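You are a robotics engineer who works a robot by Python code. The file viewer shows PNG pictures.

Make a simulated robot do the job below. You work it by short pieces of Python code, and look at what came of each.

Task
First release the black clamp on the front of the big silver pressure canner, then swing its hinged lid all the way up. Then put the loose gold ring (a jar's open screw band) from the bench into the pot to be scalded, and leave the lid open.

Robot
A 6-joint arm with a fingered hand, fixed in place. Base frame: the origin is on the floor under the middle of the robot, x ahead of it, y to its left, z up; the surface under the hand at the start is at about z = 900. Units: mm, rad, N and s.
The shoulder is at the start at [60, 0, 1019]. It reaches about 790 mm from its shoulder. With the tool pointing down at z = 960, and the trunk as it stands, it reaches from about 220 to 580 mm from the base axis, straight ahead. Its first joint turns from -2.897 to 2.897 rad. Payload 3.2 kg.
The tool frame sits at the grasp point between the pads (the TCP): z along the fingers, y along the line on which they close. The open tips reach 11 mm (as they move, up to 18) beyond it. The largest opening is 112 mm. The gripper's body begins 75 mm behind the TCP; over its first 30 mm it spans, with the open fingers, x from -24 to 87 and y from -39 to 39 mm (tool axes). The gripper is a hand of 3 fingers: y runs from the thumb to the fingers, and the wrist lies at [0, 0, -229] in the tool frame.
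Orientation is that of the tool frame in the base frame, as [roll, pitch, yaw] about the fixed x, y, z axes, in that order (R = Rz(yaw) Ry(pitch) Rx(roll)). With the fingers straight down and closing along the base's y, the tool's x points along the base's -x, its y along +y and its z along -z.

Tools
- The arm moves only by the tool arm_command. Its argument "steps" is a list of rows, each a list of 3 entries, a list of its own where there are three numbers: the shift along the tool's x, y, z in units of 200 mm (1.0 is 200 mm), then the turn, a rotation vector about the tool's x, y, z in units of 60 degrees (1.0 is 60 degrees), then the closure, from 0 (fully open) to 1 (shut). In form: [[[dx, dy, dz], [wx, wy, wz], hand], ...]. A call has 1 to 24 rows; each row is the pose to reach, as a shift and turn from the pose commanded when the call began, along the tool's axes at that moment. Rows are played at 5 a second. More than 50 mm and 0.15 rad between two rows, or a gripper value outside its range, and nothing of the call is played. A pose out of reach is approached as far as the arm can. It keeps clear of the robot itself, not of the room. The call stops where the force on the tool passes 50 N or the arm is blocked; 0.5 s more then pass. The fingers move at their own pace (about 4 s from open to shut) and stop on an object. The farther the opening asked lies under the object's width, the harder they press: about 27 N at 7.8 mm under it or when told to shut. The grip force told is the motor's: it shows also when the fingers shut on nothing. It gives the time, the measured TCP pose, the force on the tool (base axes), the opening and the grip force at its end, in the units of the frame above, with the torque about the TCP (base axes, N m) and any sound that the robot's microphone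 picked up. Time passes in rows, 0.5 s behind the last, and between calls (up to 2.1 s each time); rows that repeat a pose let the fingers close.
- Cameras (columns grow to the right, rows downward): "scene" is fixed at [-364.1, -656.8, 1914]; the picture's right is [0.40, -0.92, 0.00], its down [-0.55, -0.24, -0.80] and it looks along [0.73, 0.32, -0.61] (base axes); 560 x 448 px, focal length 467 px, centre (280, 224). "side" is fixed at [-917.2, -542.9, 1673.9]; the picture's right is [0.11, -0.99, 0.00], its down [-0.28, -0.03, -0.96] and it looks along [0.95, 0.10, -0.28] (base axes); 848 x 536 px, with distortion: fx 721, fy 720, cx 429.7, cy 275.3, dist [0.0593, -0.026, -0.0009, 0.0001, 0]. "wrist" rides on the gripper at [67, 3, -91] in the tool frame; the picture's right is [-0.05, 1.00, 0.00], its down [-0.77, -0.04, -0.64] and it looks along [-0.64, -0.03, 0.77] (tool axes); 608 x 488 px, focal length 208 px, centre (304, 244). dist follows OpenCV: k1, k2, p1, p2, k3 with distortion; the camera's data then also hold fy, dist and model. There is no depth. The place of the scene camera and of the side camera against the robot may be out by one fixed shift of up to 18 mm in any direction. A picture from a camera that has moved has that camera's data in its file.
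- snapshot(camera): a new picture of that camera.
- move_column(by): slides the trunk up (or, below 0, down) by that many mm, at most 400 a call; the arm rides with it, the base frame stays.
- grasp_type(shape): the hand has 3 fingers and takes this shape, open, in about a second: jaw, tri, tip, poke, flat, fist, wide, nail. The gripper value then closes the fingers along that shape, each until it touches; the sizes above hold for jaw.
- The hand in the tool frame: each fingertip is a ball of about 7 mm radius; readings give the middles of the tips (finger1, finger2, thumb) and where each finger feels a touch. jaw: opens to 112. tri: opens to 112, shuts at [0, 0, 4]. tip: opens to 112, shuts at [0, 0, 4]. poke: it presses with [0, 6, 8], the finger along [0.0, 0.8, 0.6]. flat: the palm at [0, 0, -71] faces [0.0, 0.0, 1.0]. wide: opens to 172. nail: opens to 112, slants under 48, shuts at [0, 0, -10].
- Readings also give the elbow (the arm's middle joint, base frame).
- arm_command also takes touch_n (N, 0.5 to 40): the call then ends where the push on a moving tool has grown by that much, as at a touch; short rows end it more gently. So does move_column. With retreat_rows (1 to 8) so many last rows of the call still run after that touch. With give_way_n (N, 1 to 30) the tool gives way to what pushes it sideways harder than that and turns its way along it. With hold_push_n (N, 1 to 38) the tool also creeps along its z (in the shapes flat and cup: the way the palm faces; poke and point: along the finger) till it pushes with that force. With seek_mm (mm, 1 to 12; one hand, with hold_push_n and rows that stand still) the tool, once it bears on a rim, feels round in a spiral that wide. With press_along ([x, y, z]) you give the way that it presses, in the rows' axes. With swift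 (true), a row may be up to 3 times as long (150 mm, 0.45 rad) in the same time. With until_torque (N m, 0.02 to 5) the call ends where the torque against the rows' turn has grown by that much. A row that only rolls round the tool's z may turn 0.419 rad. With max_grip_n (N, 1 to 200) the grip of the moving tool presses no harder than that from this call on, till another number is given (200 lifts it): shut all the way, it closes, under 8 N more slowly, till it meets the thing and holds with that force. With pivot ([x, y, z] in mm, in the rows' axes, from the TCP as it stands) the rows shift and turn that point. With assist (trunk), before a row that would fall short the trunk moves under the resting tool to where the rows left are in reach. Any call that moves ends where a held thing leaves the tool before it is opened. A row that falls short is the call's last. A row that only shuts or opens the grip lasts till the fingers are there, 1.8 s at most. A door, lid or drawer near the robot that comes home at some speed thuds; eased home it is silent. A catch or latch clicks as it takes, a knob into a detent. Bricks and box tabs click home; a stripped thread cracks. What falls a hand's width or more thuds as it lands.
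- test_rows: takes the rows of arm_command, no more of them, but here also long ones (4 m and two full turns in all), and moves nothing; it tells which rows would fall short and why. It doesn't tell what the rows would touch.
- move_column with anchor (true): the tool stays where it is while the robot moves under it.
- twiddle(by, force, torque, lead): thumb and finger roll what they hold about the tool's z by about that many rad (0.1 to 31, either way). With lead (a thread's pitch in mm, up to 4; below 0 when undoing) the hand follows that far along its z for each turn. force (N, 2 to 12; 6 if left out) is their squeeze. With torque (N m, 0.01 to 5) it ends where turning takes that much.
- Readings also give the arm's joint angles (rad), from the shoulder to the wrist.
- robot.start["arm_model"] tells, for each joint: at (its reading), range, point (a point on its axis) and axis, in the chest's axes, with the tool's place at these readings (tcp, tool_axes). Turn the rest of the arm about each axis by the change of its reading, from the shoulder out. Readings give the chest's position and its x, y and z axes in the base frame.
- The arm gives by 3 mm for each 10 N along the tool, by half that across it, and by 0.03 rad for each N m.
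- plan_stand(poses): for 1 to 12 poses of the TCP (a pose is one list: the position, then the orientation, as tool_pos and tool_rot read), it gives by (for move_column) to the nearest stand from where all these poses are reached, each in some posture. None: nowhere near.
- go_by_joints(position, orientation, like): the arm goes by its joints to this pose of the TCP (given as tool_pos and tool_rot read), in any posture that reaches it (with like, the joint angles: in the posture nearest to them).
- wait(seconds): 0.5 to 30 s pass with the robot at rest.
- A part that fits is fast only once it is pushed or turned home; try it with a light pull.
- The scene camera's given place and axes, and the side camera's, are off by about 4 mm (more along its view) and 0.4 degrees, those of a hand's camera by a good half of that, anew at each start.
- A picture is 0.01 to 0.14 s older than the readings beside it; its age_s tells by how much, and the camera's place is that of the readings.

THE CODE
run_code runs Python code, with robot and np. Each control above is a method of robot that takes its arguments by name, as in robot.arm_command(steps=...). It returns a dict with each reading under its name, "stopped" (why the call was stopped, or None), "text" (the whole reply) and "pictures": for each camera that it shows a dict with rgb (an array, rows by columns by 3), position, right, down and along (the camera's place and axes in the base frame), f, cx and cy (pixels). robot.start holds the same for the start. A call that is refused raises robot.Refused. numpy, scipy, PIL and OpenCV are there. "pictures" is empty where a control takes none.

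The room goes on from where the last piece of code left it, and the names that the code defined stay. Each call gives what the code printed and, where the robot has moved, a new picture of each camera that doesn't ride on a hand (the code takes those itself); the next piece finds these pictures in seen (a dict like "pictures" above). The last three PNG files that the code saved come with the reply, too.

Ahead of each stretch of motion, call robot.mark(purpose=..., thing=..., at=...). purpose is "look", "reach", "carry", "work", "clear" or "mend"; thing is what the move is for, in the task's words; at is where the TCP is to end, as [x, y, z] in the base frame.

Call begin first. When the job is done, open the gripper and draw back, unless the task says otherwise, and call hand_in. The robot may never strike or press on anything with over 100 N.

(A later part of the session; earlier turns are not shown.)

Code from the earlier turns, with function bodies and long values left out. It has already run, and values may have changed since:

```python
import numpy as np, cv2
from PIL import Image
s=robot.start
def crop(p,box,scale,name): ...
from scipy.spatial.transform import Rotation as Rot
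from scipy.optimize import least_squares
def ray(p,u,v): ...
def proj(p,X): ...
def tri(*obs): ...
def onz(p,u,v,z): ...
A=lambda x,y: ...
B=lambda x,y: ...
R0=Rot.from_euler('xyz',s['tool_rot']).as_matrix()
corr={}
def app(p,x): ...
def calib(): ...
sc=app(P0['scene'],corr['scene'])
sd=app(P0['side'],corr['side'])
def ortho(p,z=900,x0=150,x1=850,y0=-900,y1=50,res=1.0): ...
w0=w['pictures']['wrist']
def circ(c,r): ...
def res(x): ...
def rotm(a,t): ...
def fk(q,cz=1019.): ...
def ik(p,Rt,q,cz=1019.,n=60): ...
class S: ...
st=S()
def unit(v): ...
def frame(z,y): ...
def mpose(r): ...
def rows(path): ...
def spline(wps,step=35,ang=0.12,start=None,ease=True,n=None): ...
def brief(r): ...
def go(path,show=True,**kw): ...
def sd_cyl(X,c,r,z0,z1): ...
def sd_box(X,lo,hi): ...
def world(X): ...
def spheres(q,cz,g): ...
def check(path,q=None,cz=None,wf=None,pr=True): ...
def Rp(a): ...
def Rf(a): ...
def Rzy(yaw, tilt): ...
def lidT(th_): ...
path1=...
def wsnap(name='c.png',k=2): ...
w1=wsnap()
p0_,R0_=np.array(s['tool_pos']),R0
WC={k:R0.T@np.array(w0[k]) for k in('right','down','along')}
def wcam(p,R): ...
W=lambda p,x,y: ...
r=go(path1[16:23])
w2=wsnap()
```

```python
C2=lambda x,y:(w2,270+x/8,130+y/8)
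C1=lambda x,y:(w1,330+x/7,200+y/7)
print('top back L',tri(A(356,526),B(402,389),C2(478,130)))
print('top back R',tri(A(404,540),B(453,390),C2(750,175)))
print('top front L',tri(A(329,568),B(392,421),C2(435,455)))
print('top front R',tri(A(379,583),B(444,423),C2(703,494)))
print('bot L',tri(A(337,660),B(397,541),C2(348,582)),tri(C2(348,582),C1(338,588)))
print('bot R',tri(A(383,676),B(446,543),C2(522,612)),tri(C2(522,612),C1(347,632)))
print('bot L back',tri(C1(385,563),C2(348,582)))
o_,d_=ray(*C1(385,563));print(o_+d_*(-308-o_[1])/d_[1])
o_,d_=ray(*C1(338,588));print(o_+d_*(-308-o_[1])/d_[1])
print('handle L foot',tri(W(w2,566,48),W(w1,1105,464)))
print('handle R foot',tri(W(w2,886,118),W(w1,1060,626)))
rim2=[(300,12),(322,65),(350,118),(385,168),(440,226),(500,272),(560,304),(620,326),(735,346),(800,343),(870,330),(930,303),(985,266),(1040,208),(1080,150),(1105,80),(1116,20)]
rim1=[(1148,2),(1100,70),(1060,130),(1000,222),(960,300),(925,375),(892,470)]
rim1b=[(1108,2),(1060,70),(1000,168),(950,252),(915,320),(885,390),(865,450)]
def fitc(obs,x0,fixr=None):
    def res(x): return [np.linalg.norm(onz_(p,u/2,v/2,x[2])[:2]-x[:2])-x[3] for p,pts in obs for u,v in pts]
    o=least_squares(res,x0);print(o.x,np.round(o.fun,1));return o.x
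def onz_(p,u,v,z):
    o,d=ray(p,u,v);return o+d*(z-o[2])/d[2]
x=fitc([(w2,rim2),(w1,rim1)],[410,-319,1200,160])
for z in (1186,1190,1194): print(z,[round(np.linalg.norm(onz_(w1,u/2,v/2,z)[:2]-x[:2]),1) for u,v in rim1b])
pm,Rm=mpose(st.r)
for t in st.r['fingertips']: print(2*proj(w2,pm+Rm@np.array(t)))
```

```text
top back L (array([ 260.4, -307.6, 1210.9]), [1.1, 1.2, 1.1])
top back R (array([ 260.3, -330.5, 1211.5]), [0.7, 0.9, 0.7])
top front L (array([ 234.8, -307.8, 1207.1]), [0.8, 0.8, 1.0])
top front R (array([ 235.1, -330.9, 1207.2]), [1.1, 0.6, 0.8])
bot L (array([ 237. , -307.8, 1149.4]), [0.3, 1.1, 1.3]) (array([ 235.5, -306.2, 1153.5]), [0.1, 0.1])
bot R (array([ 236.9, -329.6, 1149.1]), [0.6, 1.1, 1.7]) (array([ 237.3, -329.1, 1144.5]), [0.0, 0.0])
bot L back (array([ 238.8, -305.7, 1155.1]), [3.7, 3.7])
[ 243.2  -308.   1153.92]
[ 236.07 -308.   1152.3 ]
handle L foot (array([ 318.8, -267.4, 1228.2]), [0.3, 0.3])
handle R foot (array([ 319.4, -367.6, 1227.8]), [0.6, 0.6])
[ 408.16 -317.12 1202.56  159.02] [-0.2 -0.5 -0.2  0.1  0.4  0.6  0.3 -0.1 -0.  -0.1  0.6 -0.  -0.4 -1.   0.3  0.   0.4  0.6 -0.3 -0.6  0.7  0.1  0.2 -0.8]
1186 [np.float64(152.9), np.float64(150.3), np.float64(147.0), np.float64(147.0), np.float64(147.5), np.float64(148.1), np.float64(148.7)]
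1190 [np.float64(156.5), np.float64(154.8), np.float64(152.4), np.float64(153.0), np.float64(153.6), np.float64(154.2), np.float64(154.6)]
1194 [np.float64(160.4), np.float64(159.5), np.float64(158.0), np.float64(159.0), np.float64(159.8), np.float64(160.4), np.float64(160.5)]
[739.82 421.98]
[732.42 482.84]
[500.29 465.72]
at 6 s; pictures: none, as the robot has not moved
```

```python
print(w2['position'],wcam(pm,Rm)['position'],wcam(st.p,st.R)['position'],Rot.from_matrix(Rm@st.R.T).as_rotvec()*57.3)
print(robot.snapshot(camera='wrist')['text'])
print(robot.test_rows(steps=[[[0,0,0],[0,0,0],st.g]])['text'])
for t in st.r['fingertips']: print(pm+Rm@np.array(t),st.p+st.R@np.array(t))
HC=np.array([240,-318.5,1153.])
def clamp_pose(al,pitch,L=39):
    R=Rf(pitch);t=HC+L*np.array([-np.sin(np.radians(al)),0,np.cos(np.radians(al))])+[-1,0,0]
    return t-3.5*R[:,2],R
pg,Rg=clamp_pose(0,15)
path2=spline([([212,-316,1204],Rf(22),0.6),(pg,Rg,0.64)],step=15,ang=0.1)
q=check(path2)
check([(*clamp_pose(a,15-a/4),0.85) for a in range(0,121,15)],q)
```

```text
[ 187.6 -287.4 1346.1] [ 188.56 -292.48 1345.98] [ 189.71 -289.96 1348.63] [0.17 0.1  0.19]
taken
every row is in reach
fingertips at the last pose, as now bent (base frame): [[215.0, -327.0, 1244.0], [200.0, -331.0, 1231.0], [196.0, -264.0, 1230.0]]
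[ 214.04 -327.83 1240.42] [ 215.26 -325.72 1243.23]
[ 199.07 -332.5  1228.12] [ 200.3  -330.37 1230.91]
[ 194.9  -265.69 1226.65] [ 196.35 -263.56 1229.23]
0 [ 199. -299. 1233.] [ 1.64  0.07  1.3  -0.01  2.23 -0.88] dq0.06 e0.000 lid 0 41
1 [ 198. -304. 1227.] [ 1.69  0.07  1.39  0.1   2.19 -0.89] dq0.11 e0.000 lid 0 41
2 [ 198. -308. 1221.] [ 1.73  0.07  1.47  0.21  2.15 -0.9 ] dq0.10 e0.000 lid 0 40
3 [ 200. -311. 1214.] [ 1.75  0.08  1.56  0.31  2.11 -0.91] dq0.10 e0.000 lid 0 38
4 [ 206. -314. 1208.] [ 1.76  0.08  1.64  0.41  2.07 -0.93] dq0.10 e0.000 lid 0 33
5 [ 215. -317. 1202.] [ 1.75  0.09  1.72  0.5   2.03 -0.96] dq0.09 e0.000 lid 0 24
6 [ 228. -318. 1196.] [ 1.73  0.1   1.78  0.59  1.99 -1.  ] dq0.09 e0.000 lid 0 11
7 [ 236. -318. 1193.] [ 1.71  0.1   1.82  0.63  1.97 -1.02] dq0.05 e0.000 lid 0 4
0 [ 236. -318. 1193.] [ 1.71  0.1   1.82  0.63  1.97 -1.02] dq0.00 e0.000 lid 0 2
1 [ 225. -318. 1191.] [ 1.75  0.12  1.85  0.64  2.04 -1.12] dq0.10 e0.000 lid 0 12
2 [ 216. -318. 1187.] [ 1.79  0.15  1.89  0.63  2.1  -1.22] dq0.11 e0.000 lid 0 22
3 [ 208. -318. 1181.] [ 1.82  0.19  1.94  0.62  2.17 -1.33] dq0.11 e0.000 lid 0 31
4 [ 202. -318. 1172.] [ 1.84  0.23  1.98  0.61  2.24 -1.45] dq0.12 e0.000 lid 0 39
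5 [ 198. -318. 1163.] [ 1.85  0.27  2.02  0.6   2.3  -1.57] dq0.12 e0.000 lid 0 47
6 [ 197. -318. 1153.] [ 1.85  0.32  2.06  0.58  2.36 -1.69] dq0.12 e0.000 pot 0 51
7 [ 198. -318. 1142.] [ 1.84  0.38  2.09  0.56  2.42 -1.81] dq0.12 e0.000 pot 0 50
8 [ 202. -318. 1133.] [ 1.81  0.44  2.12  0.54  2.49 -1.94] dq0.13 e0.000 pot 0 46
at 6 s; pictures: scene, side
```

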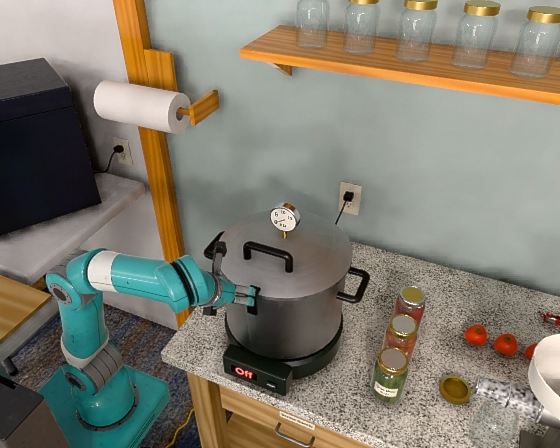

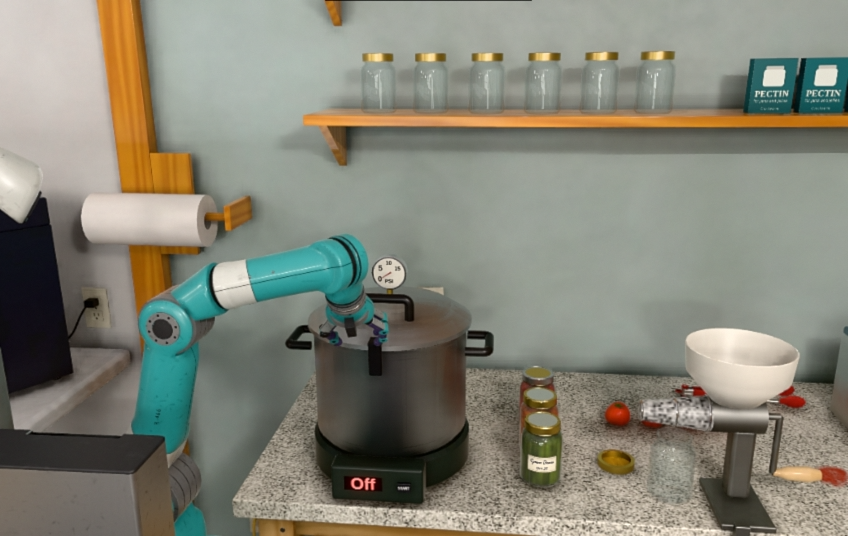

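```python
WC['position']=np.array([67,3,-91.])
pg,Rg=clamp_pose(0,15,L=38)
path2=spline([([210,-314,1206],Rf(24),0.6),(pg,Rg,0.64)],step=15,ang=0.1)
r=go(path2,touch_n=5)
w3=wsnap()
crop(w3,(240,160,370,290),8,'a.png')
print(w3['position'],wcam(st.p,st.R)['position'],st.p)
```

```text
stopped: None
t: 9.8
tool_pos: [234.5, -320.5, 1193.0]
tool_rot: [-3.137, -1.309, -0.001]
wrist_force: [-0.5, -0.1, 0.9]
ft_torque: [0.01, 0.01, 0.01]
gripper_width: 41.2
gripper_force: 0.0
shape: tip
fingertips: [[10.6, 27.2, 4.0], [-9.7, 27.2, 4.2], [0.2, -28.1, 4.3]]
joint angles: [1.71, 0.11, 0.0, 1.808, 0.632, 1.967, -1.016]
elbow: [51.1, -65.5, 1309.1]
joints allow a turn about the tool's z of: [4.014, -1.92]
chest position: [0.2, 0.1, 1019.0]
[ 165.5 -321.3 1279.6] [ 165.06 -321.5  1280.18] [ 235.62 -318.5  1191.91]
at 10 s; pictures: scene, side, c.png, a.png
```

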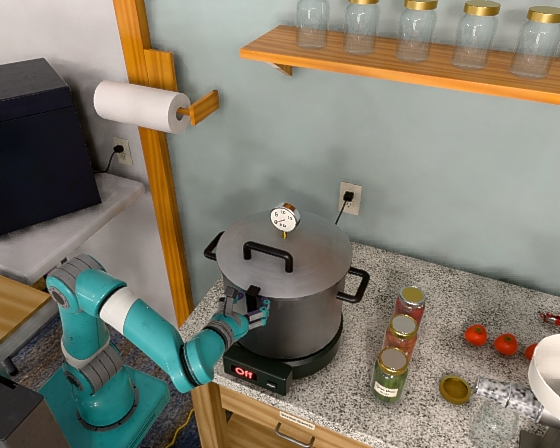

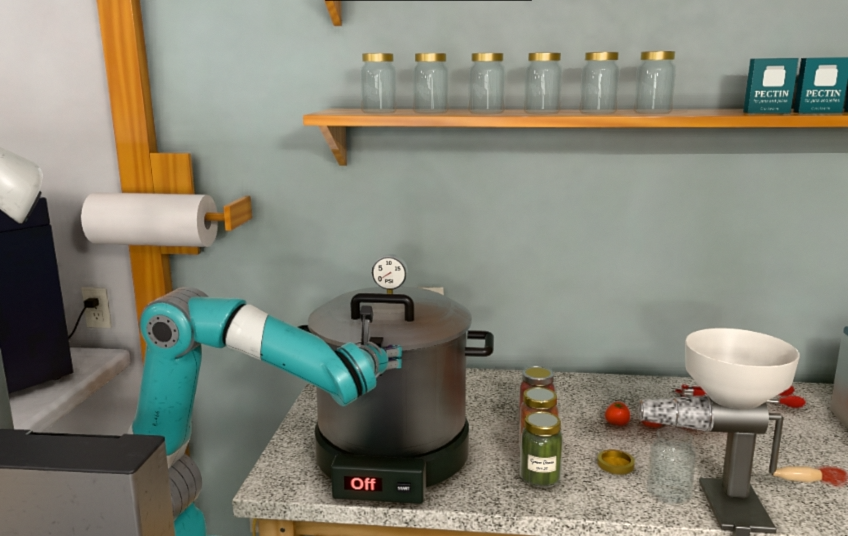

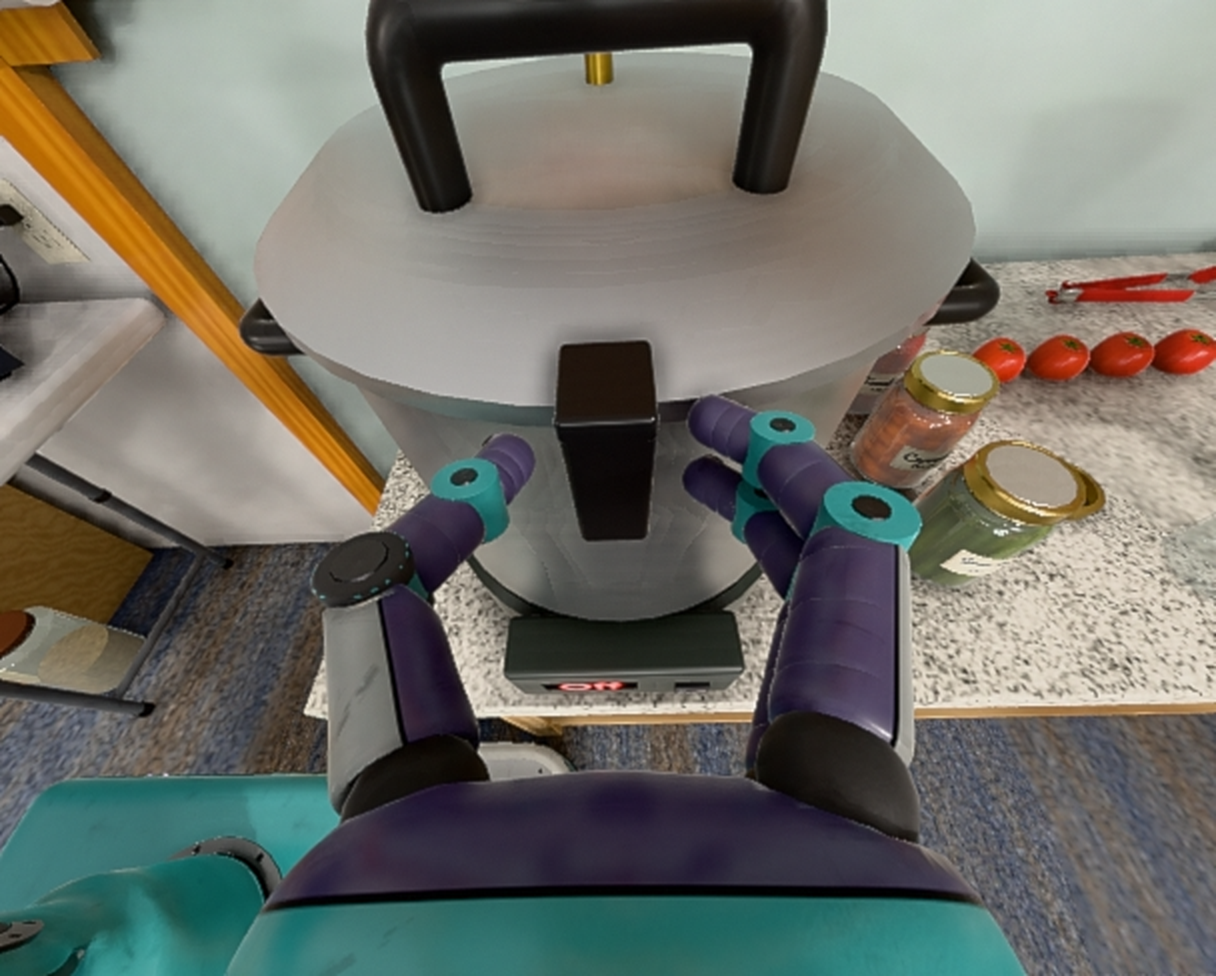

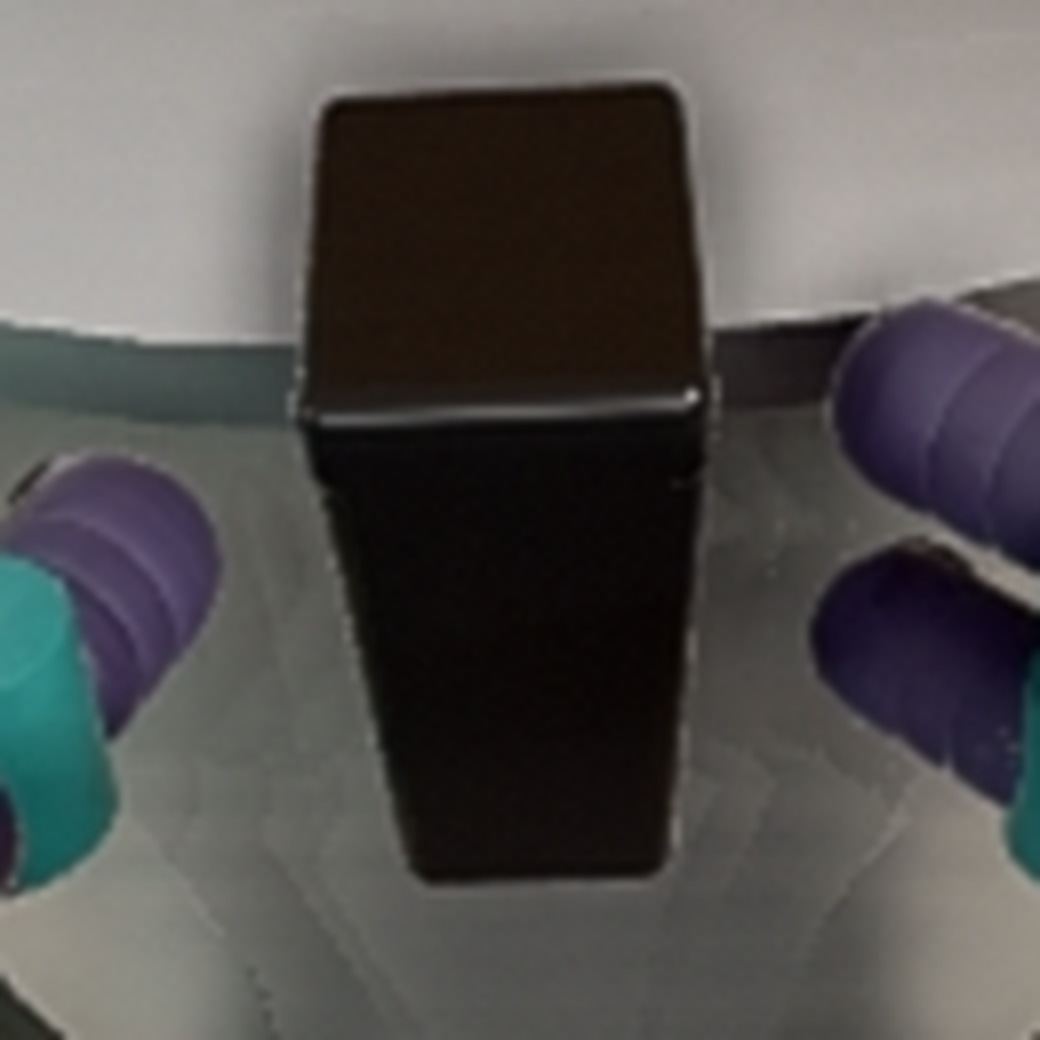

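```python
C3=lambda x,y:(w3,240+x/8,160+y/8)
for n,a,b,c,d in [('top front L',(329,568),(392,421),(435,455),(304,420)),('top front R',(379,583),(444,423),(703,494),(706,403)),('bot L',(337,660),(397,541),(348,582),(415,885)),('bot R',(383,676),(446,543),(522,612),(668,878)),('back L',(356,526),(402,389),(478,130),(322,100)),('back R',(404,540),(453,390),(750,175),(680,82))]:
    print(n,tri(A(*a),B(*b),C2(*c),C3(*d)),tri(C2(*c),C3(*d)))
for t in st.r['fingertips']:
    X=st.p+st.R@np.array(t);print(X,(proj(w3,X)-[240,160])*8)
rim3=[(254,275),(265,305),(300,343),(360,376),(440,397),(530,405),(670,402),(780,384),(860,352),(930,305),(965,265),(975,230)]
x=fitc([(w2,rim2),(w1,rim1),(w3,rim3)],[410,-319,1200,160])
```

```text
top front L (array([ 235. , -307.4, 1207.4]), [0.5, 1.3, 1.1, 1.4]) (array([ 233. , -306.7, 1210.6]), [0.3, 0.3])
top front R (array([ 235.4, -330.7, 1207.4]), [0.8, 0.9, 1.1, 0.8]) (array([ 233.4, -329.8, 1210.3]), [0.3, 0.3])
bot L (array([ 236.7, -307.8, 1149.4]), [0.5, 1.2, 1.1, 0.7]) (array([ 237.3, -307.1, 1146.7]), [0.2, 0.2])
bot R (array([ 236.6, -329.7, 1149.2]), [0.8, 1.1, 1.6, 0.6]) (array([ 237.2, -329.4, 1146. ]), [0.7, 0.7])
back L (array([ 260.4, -307.4, 1211.4]), [1.6, 1.0, 1.0, 1.2]) (array([ 259.6, -306.6, 1213. ]), [0.4, 0.4])
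back R (array([ 260.3, -330.5, 1211.9]), [1.0, 0.7, 0.8, 0.7]) (array([ 259.9, -329.9, 1212.8]), [0.5, 0.5])
[ 242.23 -345.7  1201.11] [930.88 397.57]
[ 237.17 -345.7  1181.45] [898.98 641.69]
[ 239.82 -290.4  1190.99] [114.73 559.16]
[ 407.27 -317.95 1201.89  158.47] [ 0.8  0.3  0.4  0.5  0.5  0.4 -0.1 -0.6 -0.7 -0.9 -0.1 -0.7 -0.9 -1.3  0.3  0.4  1.   0.8 -0.3 -0.8  0.3 -0.5 -0.6 -1.7 -1.2 -1.  -0.1  1.1  1.2  0.4  1.2
  2.3  0.9 -0.6 -0.4 -0.3]
at 10 s; pictures: none, as the robot has not moved
```

```python
robot.mark(purpose='work',thing='black clamp',at=[198,-318.5,1153])
r=go([(st.p,st.R,1.0)],max_grip_n=12)
if r['gripper_width']>15:
    r=go([(*clamp_pose(a,15-a/4,L=38),1.0) for a in (6,13,21,30)],touch_n=14)
w4=wsnap()
crop(w4,(240,160,370,290),8,'a.png')
```

```text
stopped: None
t: 11.2
tool_pos: [234.8, -320.3, 1193.0]
tool_rot: [-3.137, -1.309, -0.002]
wrist_force: [0.8, 0.5, -0.7]
mean force: [0.44, 0.06, -0.01]
ft_torque: [0.01, -0.04, -0.02]
gripper_width: 20.4
gripper_force: 12.4
shape: tip
fingertips: [[10.3, 17.3, 3.3], [-10.1, 16.3, 4.6], [-0.6, -17.3, 2.6]]
touch: [[10.3, 11.6, 3.7], [-9.0, 11.9, 4.3], [-0.1, -12.5, 2.6]]
joint angles: [1.71, 0.11, 0.0, 1.808, 0.634, 1.965, -1.014]
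elbow: [51.1, -65.5, 1309.1]
joints allow a turn about the tool's z of: [4.014, -1.92]
chest position: [0.3, 0.2, 1019.0]
stopped: None
t: 12.6
tool_pos: [218.0, -318.6, 1186.6]
tool_rot: [-3.137, -1.436, -0.002]
wrist_force: [0.8, 1.8, -0.1]
ft_torque: [-0.04, 0.0, 0.08]
gripper_width: 18.6
gripper_force: 12.2
shape: tip
fingertips: [[10.1, 13.5, 3.6], [-10.1, 17.2, 4.5], [-0.3, -16.2, 3.6]]
touch: [[7.4, 13.9, -0.7], [-10.1, 13.9, 5.5], [-0.5, -11.3, 2.2]]
joint angles: [1.787, 0.157, 0.0, 1.888, 0.632, 2.105, -1.223]
elbow: [44.8, -76.4, 1306.2]
joints allow a turn about the tool's z of: [4.189, -1.745]
chest position: [0.3, 0.4, 1019.0]
at 13 s; pictures: scene, side, c.png, a.png
```

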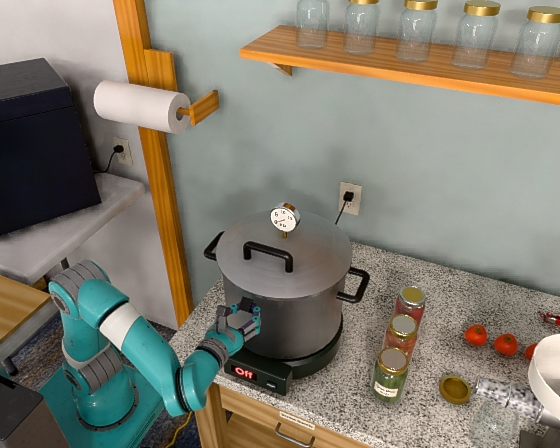

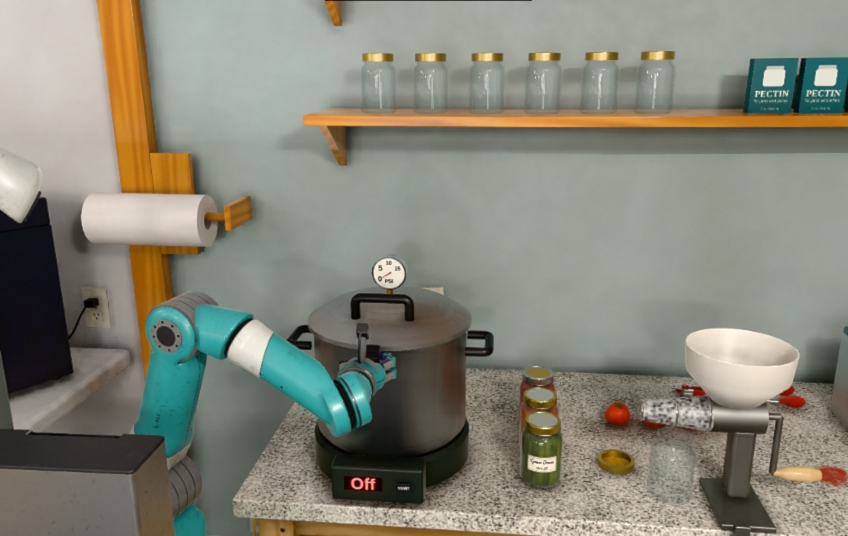

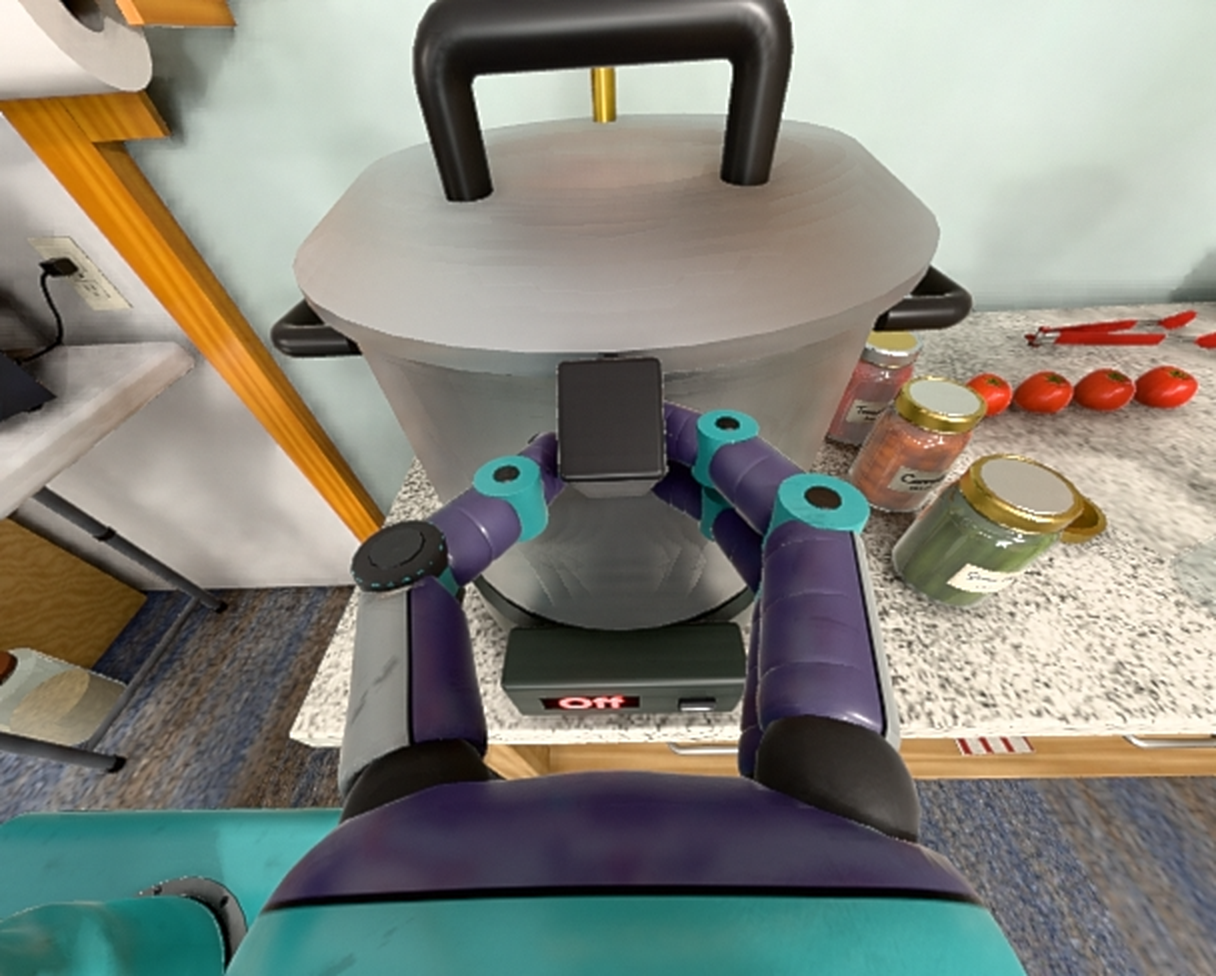

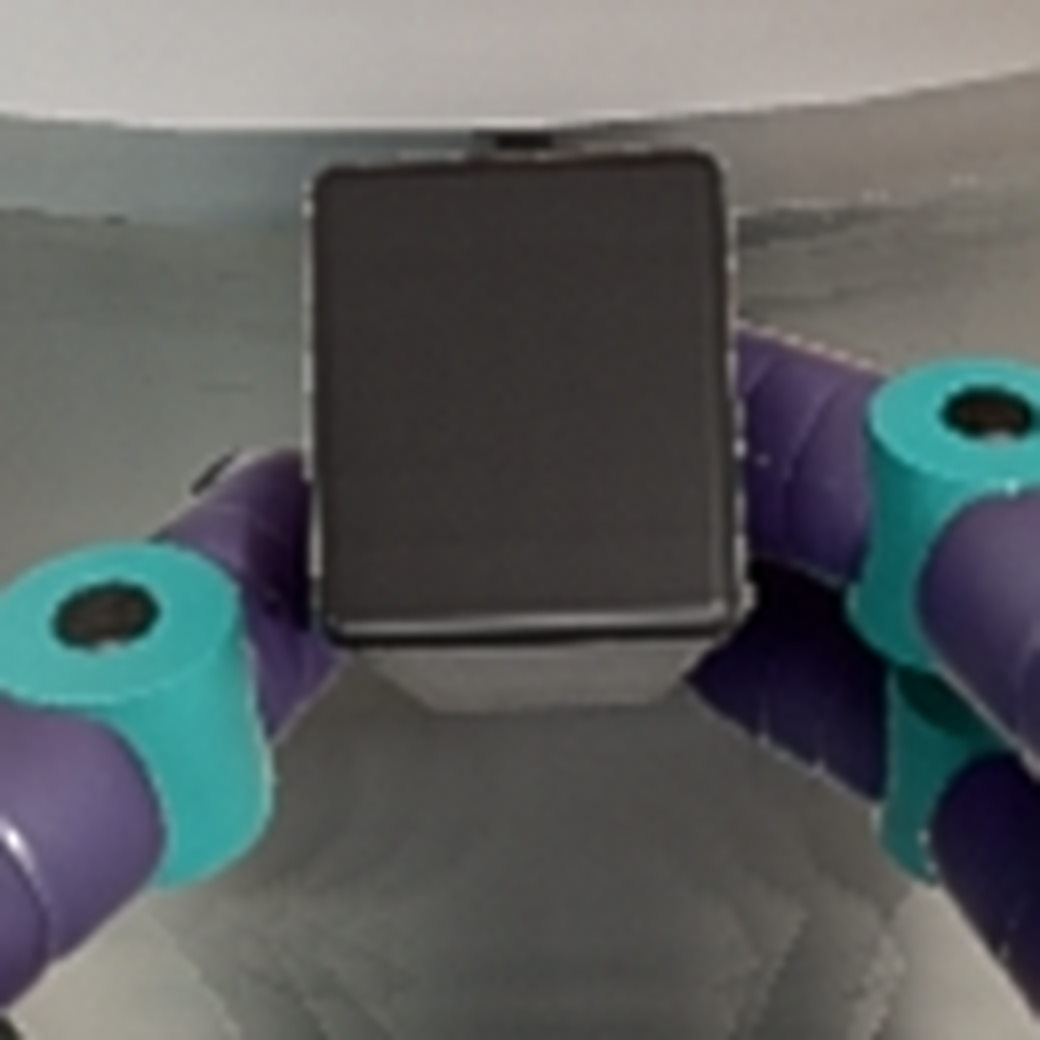

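```python
r=go([(*clamp_pose(a,15-a/4,L=38),1.0) for a in range(38,119,8)],touch_n=6)
pm,Rm=mpose(r);t=pm+3.5*Rm[:,2]-HC;print('angle',np.degrees(np.arctan2(-t[0]-1,t[2])))
w5=wsnap()
crop(w5,(240,160,370,330),6,'a.png')
```

```text
stopped: stopped in row 8: the force on the tool changed by as much as was asked; the commanded pose now lies on the row's line, as far along as the tool got
t: 14.8
tool_pos: [199.7, -319.0, 1160.7]
tool_rot: [-0.021, -1.479, -3.119]
wrist_force: [3.0, 2.9, -0.3]
ft_torque: [-0.03, 0.1, -0.01]
gripper_width: 17.7
gripper_force: 11.5
shape: tip
fingertips: [[10.4, 9.0, 2.0], [-10.0, 15.3, 2.3], [-0.3, -16.0, 2.5]]
touch: [[6.6, 12.7, -1.7], [-6.0, 14.1, 4.0], [0.8, -10.4, 3.0]]
joint angles: [1.84, 0.286, 0.0, 2.03, 0.602, 2.318, -1.597]
elbow: [30.4, -110.1, 1291.5]
joints allow a turn about the tool's z of: [4.538, -1.396]
chest position: [0.6, 0.4, 1018.8]
heard: click
stopped in row 8: the force on the tool changed by as much as was asked; the commanded pose now lies on the row's line, as far along as the tool got
angle 77.37680608148224
at 15 s; pictures: scene, side, c.png, a.png
```

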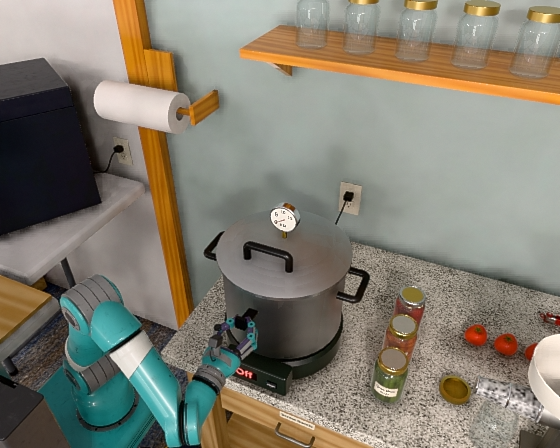

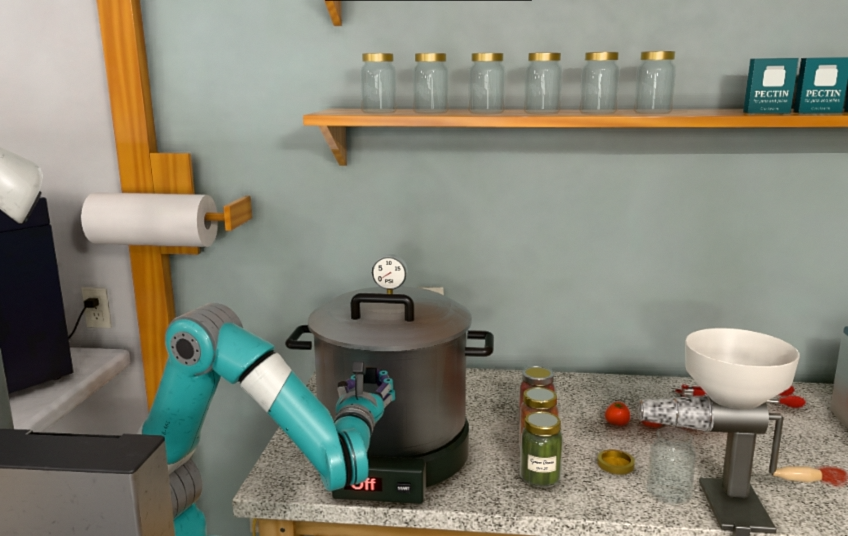

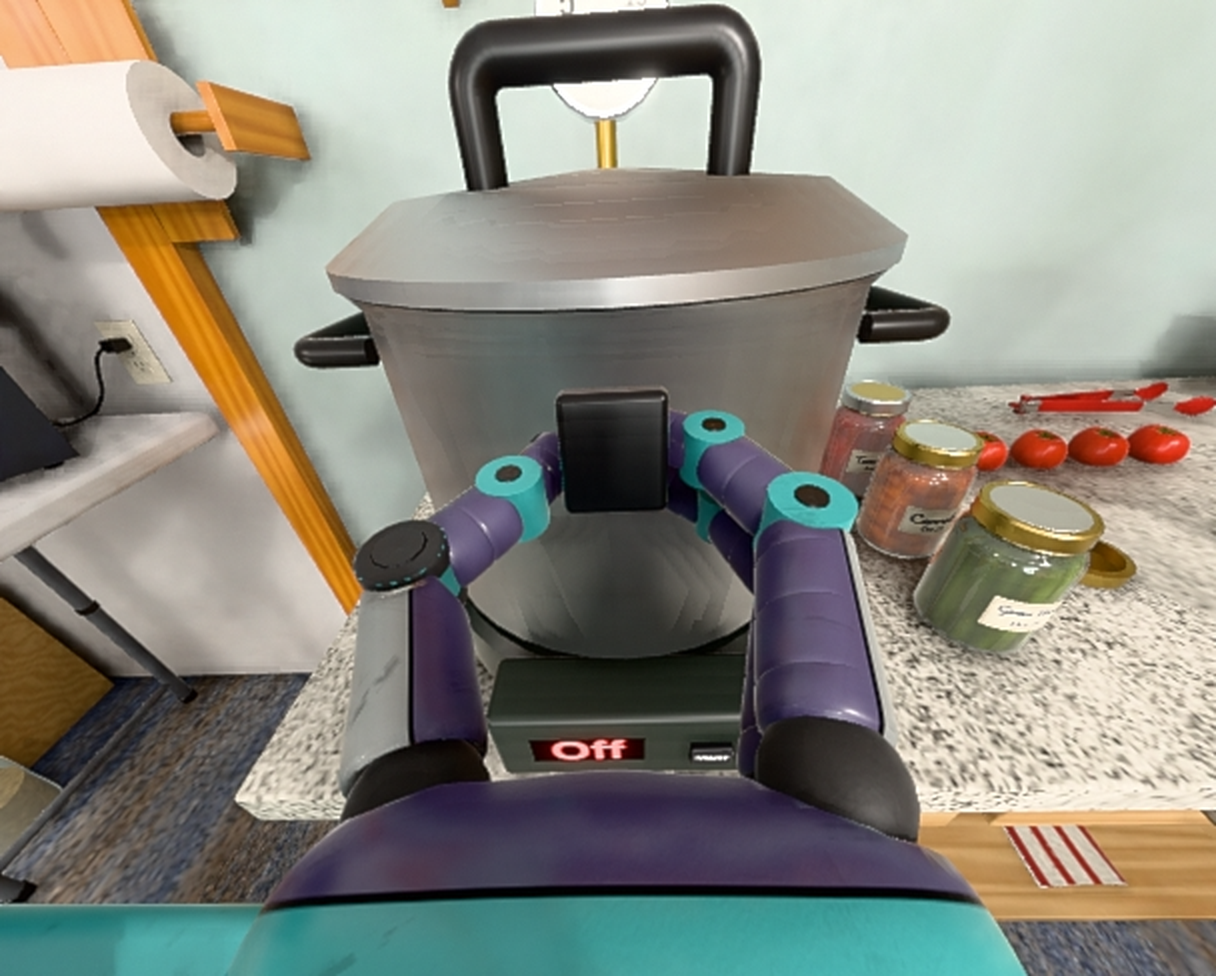

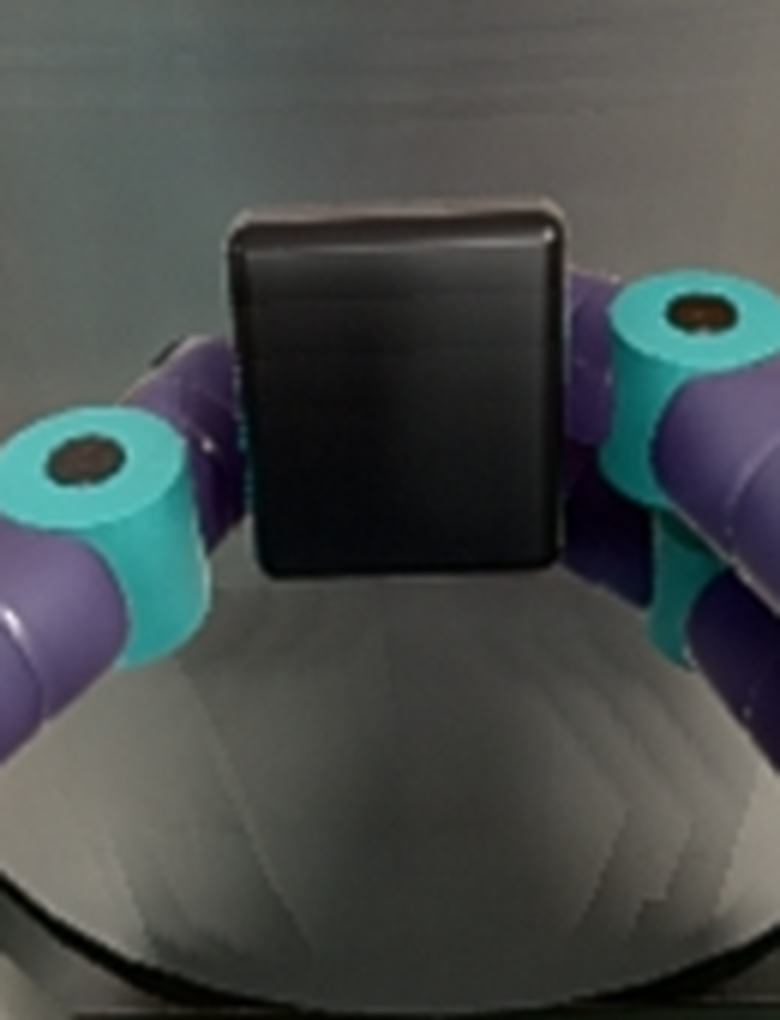

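```python
def ony(p,u,v,y):
    o,d=ray(p,u,v);return o+d*(y-o[1])/d[1]
def fitclamp(p,uvs):
    def res(x):
        a=np.radians(x[3]);e=np.array([np.cos(a),0,np.sin(a)]);c=x[:3]
        X=[c+[0,11.6,0],c-[0,11.6,0],c+26.5*e+[0,11.6,0],c+26.5*e-[0,11.6,0]]
        return (proj(p,np.array(X))-uvs).ravel()
    o=least_squares(res,[200,-318,1180,50]);print(o.x,o.fun)
fitclamp(w3,np.array([(304,420),(706,403),(322,100),(680,82)])/8+[240,160])
fitclamp(w4,np.array([(322,640),(742,622),(315,172),(722,153)])/8+[240,160])
fitclamp(w5,np.array([(260,575),(560,565),(230,240),(562,228)])/6+[240,160])
crop(app(seen['scene'],corr['scene']),(200,290,290,380),10,'a.png')
crop(app(seen['side'],corr['side']),(330,340,420,430),10,'b.png')
```

```text
[ 249.07 -318.49 1194.16   89.43] [ 5.82  0.14 -3.55  0.57 -3.5  -0.24  1.65 -0.35]
[ 198.39 -320.53 1198.45   38.7 ] [ 0.18 -0.27  0.11  0.1  -0.38  0.03  0.08  0.14]
[ 181.37 -320.11 1160.96   80.73] [ 0.38  0.1  -0.34  0.06 -0.14  0.13  0.11 -0.27]
at 15 s; pictures: a.png, b.png
```

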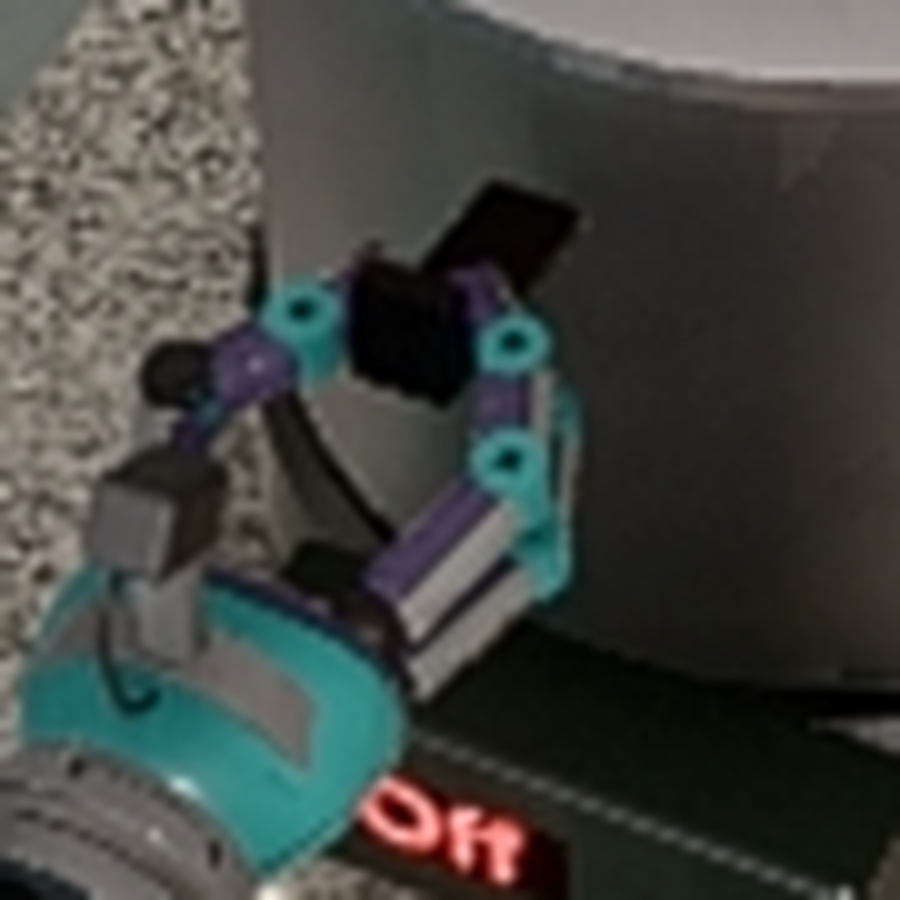

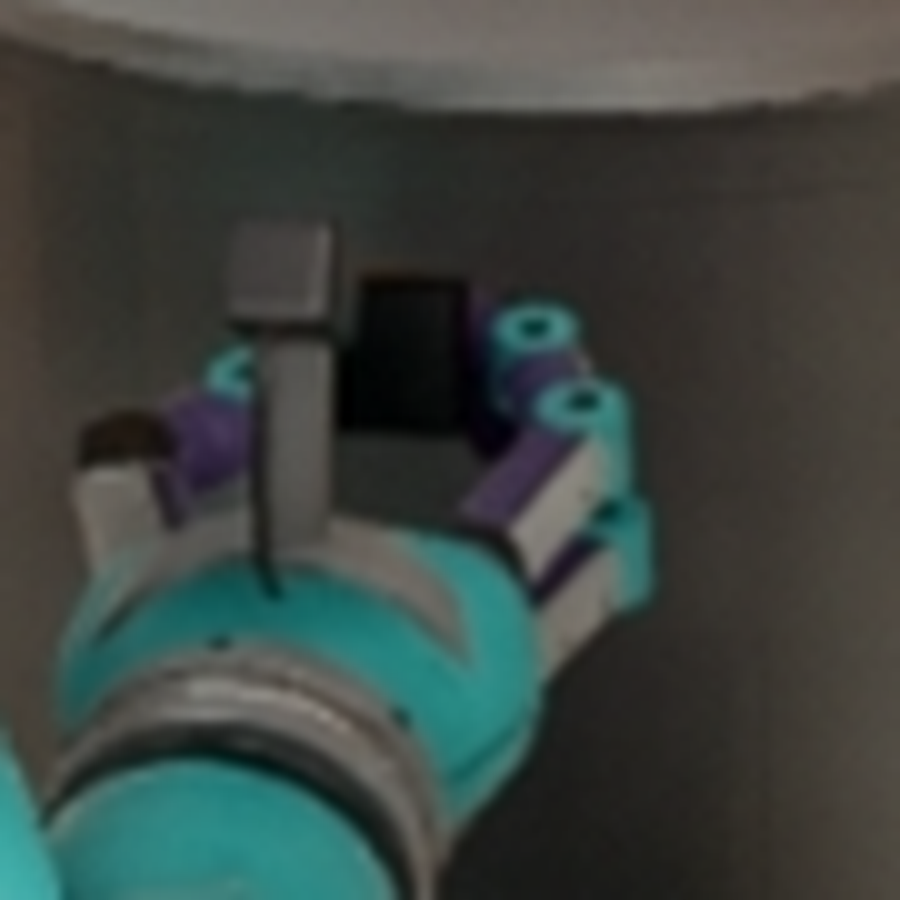

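```python
r=go([(*clamp_pose(a,15-a/4,L=37),1.0) for a in (83,88,93,98,103,108)],touch_n=8)
pm,Rm=mpose(r);t=pm+3.5*Rm[:,2]-HC;print('angle',np.degrees(np.arctan2(-t[0]-1,t[2])))
w6=wsnap()
```

```text
stopped: stopped in row 3: the force on the tool changed by as much as was asked; the commanded pose now lies on the row's line, as far along as the tool got
t: 15.8
tool_pos: [200.1, -318.0, 1161.3]
tool_rot: [0.038, -1.443, 3.104]
wrist_force: [4.0, 3.3, 2.0]
ft_torque: [-0.08, 0.12, 0.05]
gripper_width: 17.3
gripper_force: 11.8
shape: tip
fingertips: [[9.8, 10.0, 2.7], [-10.2, 14.7, 4.0], [-0.3, -16.0, 2.5]]
touch: [[5.8, 13.8, -2.0], [-5.6, 14.4, 4.6], [-0.4, -10.4, 3.2]]
joint angles: [1.84, 0.302, 0.0, 2.042, 0.593, 2.354, -1.653]
elbow: [26.9, -118.0, 1290.6]
joints allow a turn about the tool's z of: [4.538, -1.222]
chest position: [0.8, 0.5, 1018.9]
stopped in row 3: the force on the tool changed by as much as was asked; the commanded pose now lies on the row's line, as far along as the tool got
angle 76.1334072136976
at 16 s; pictures: scene, side, c.png
```

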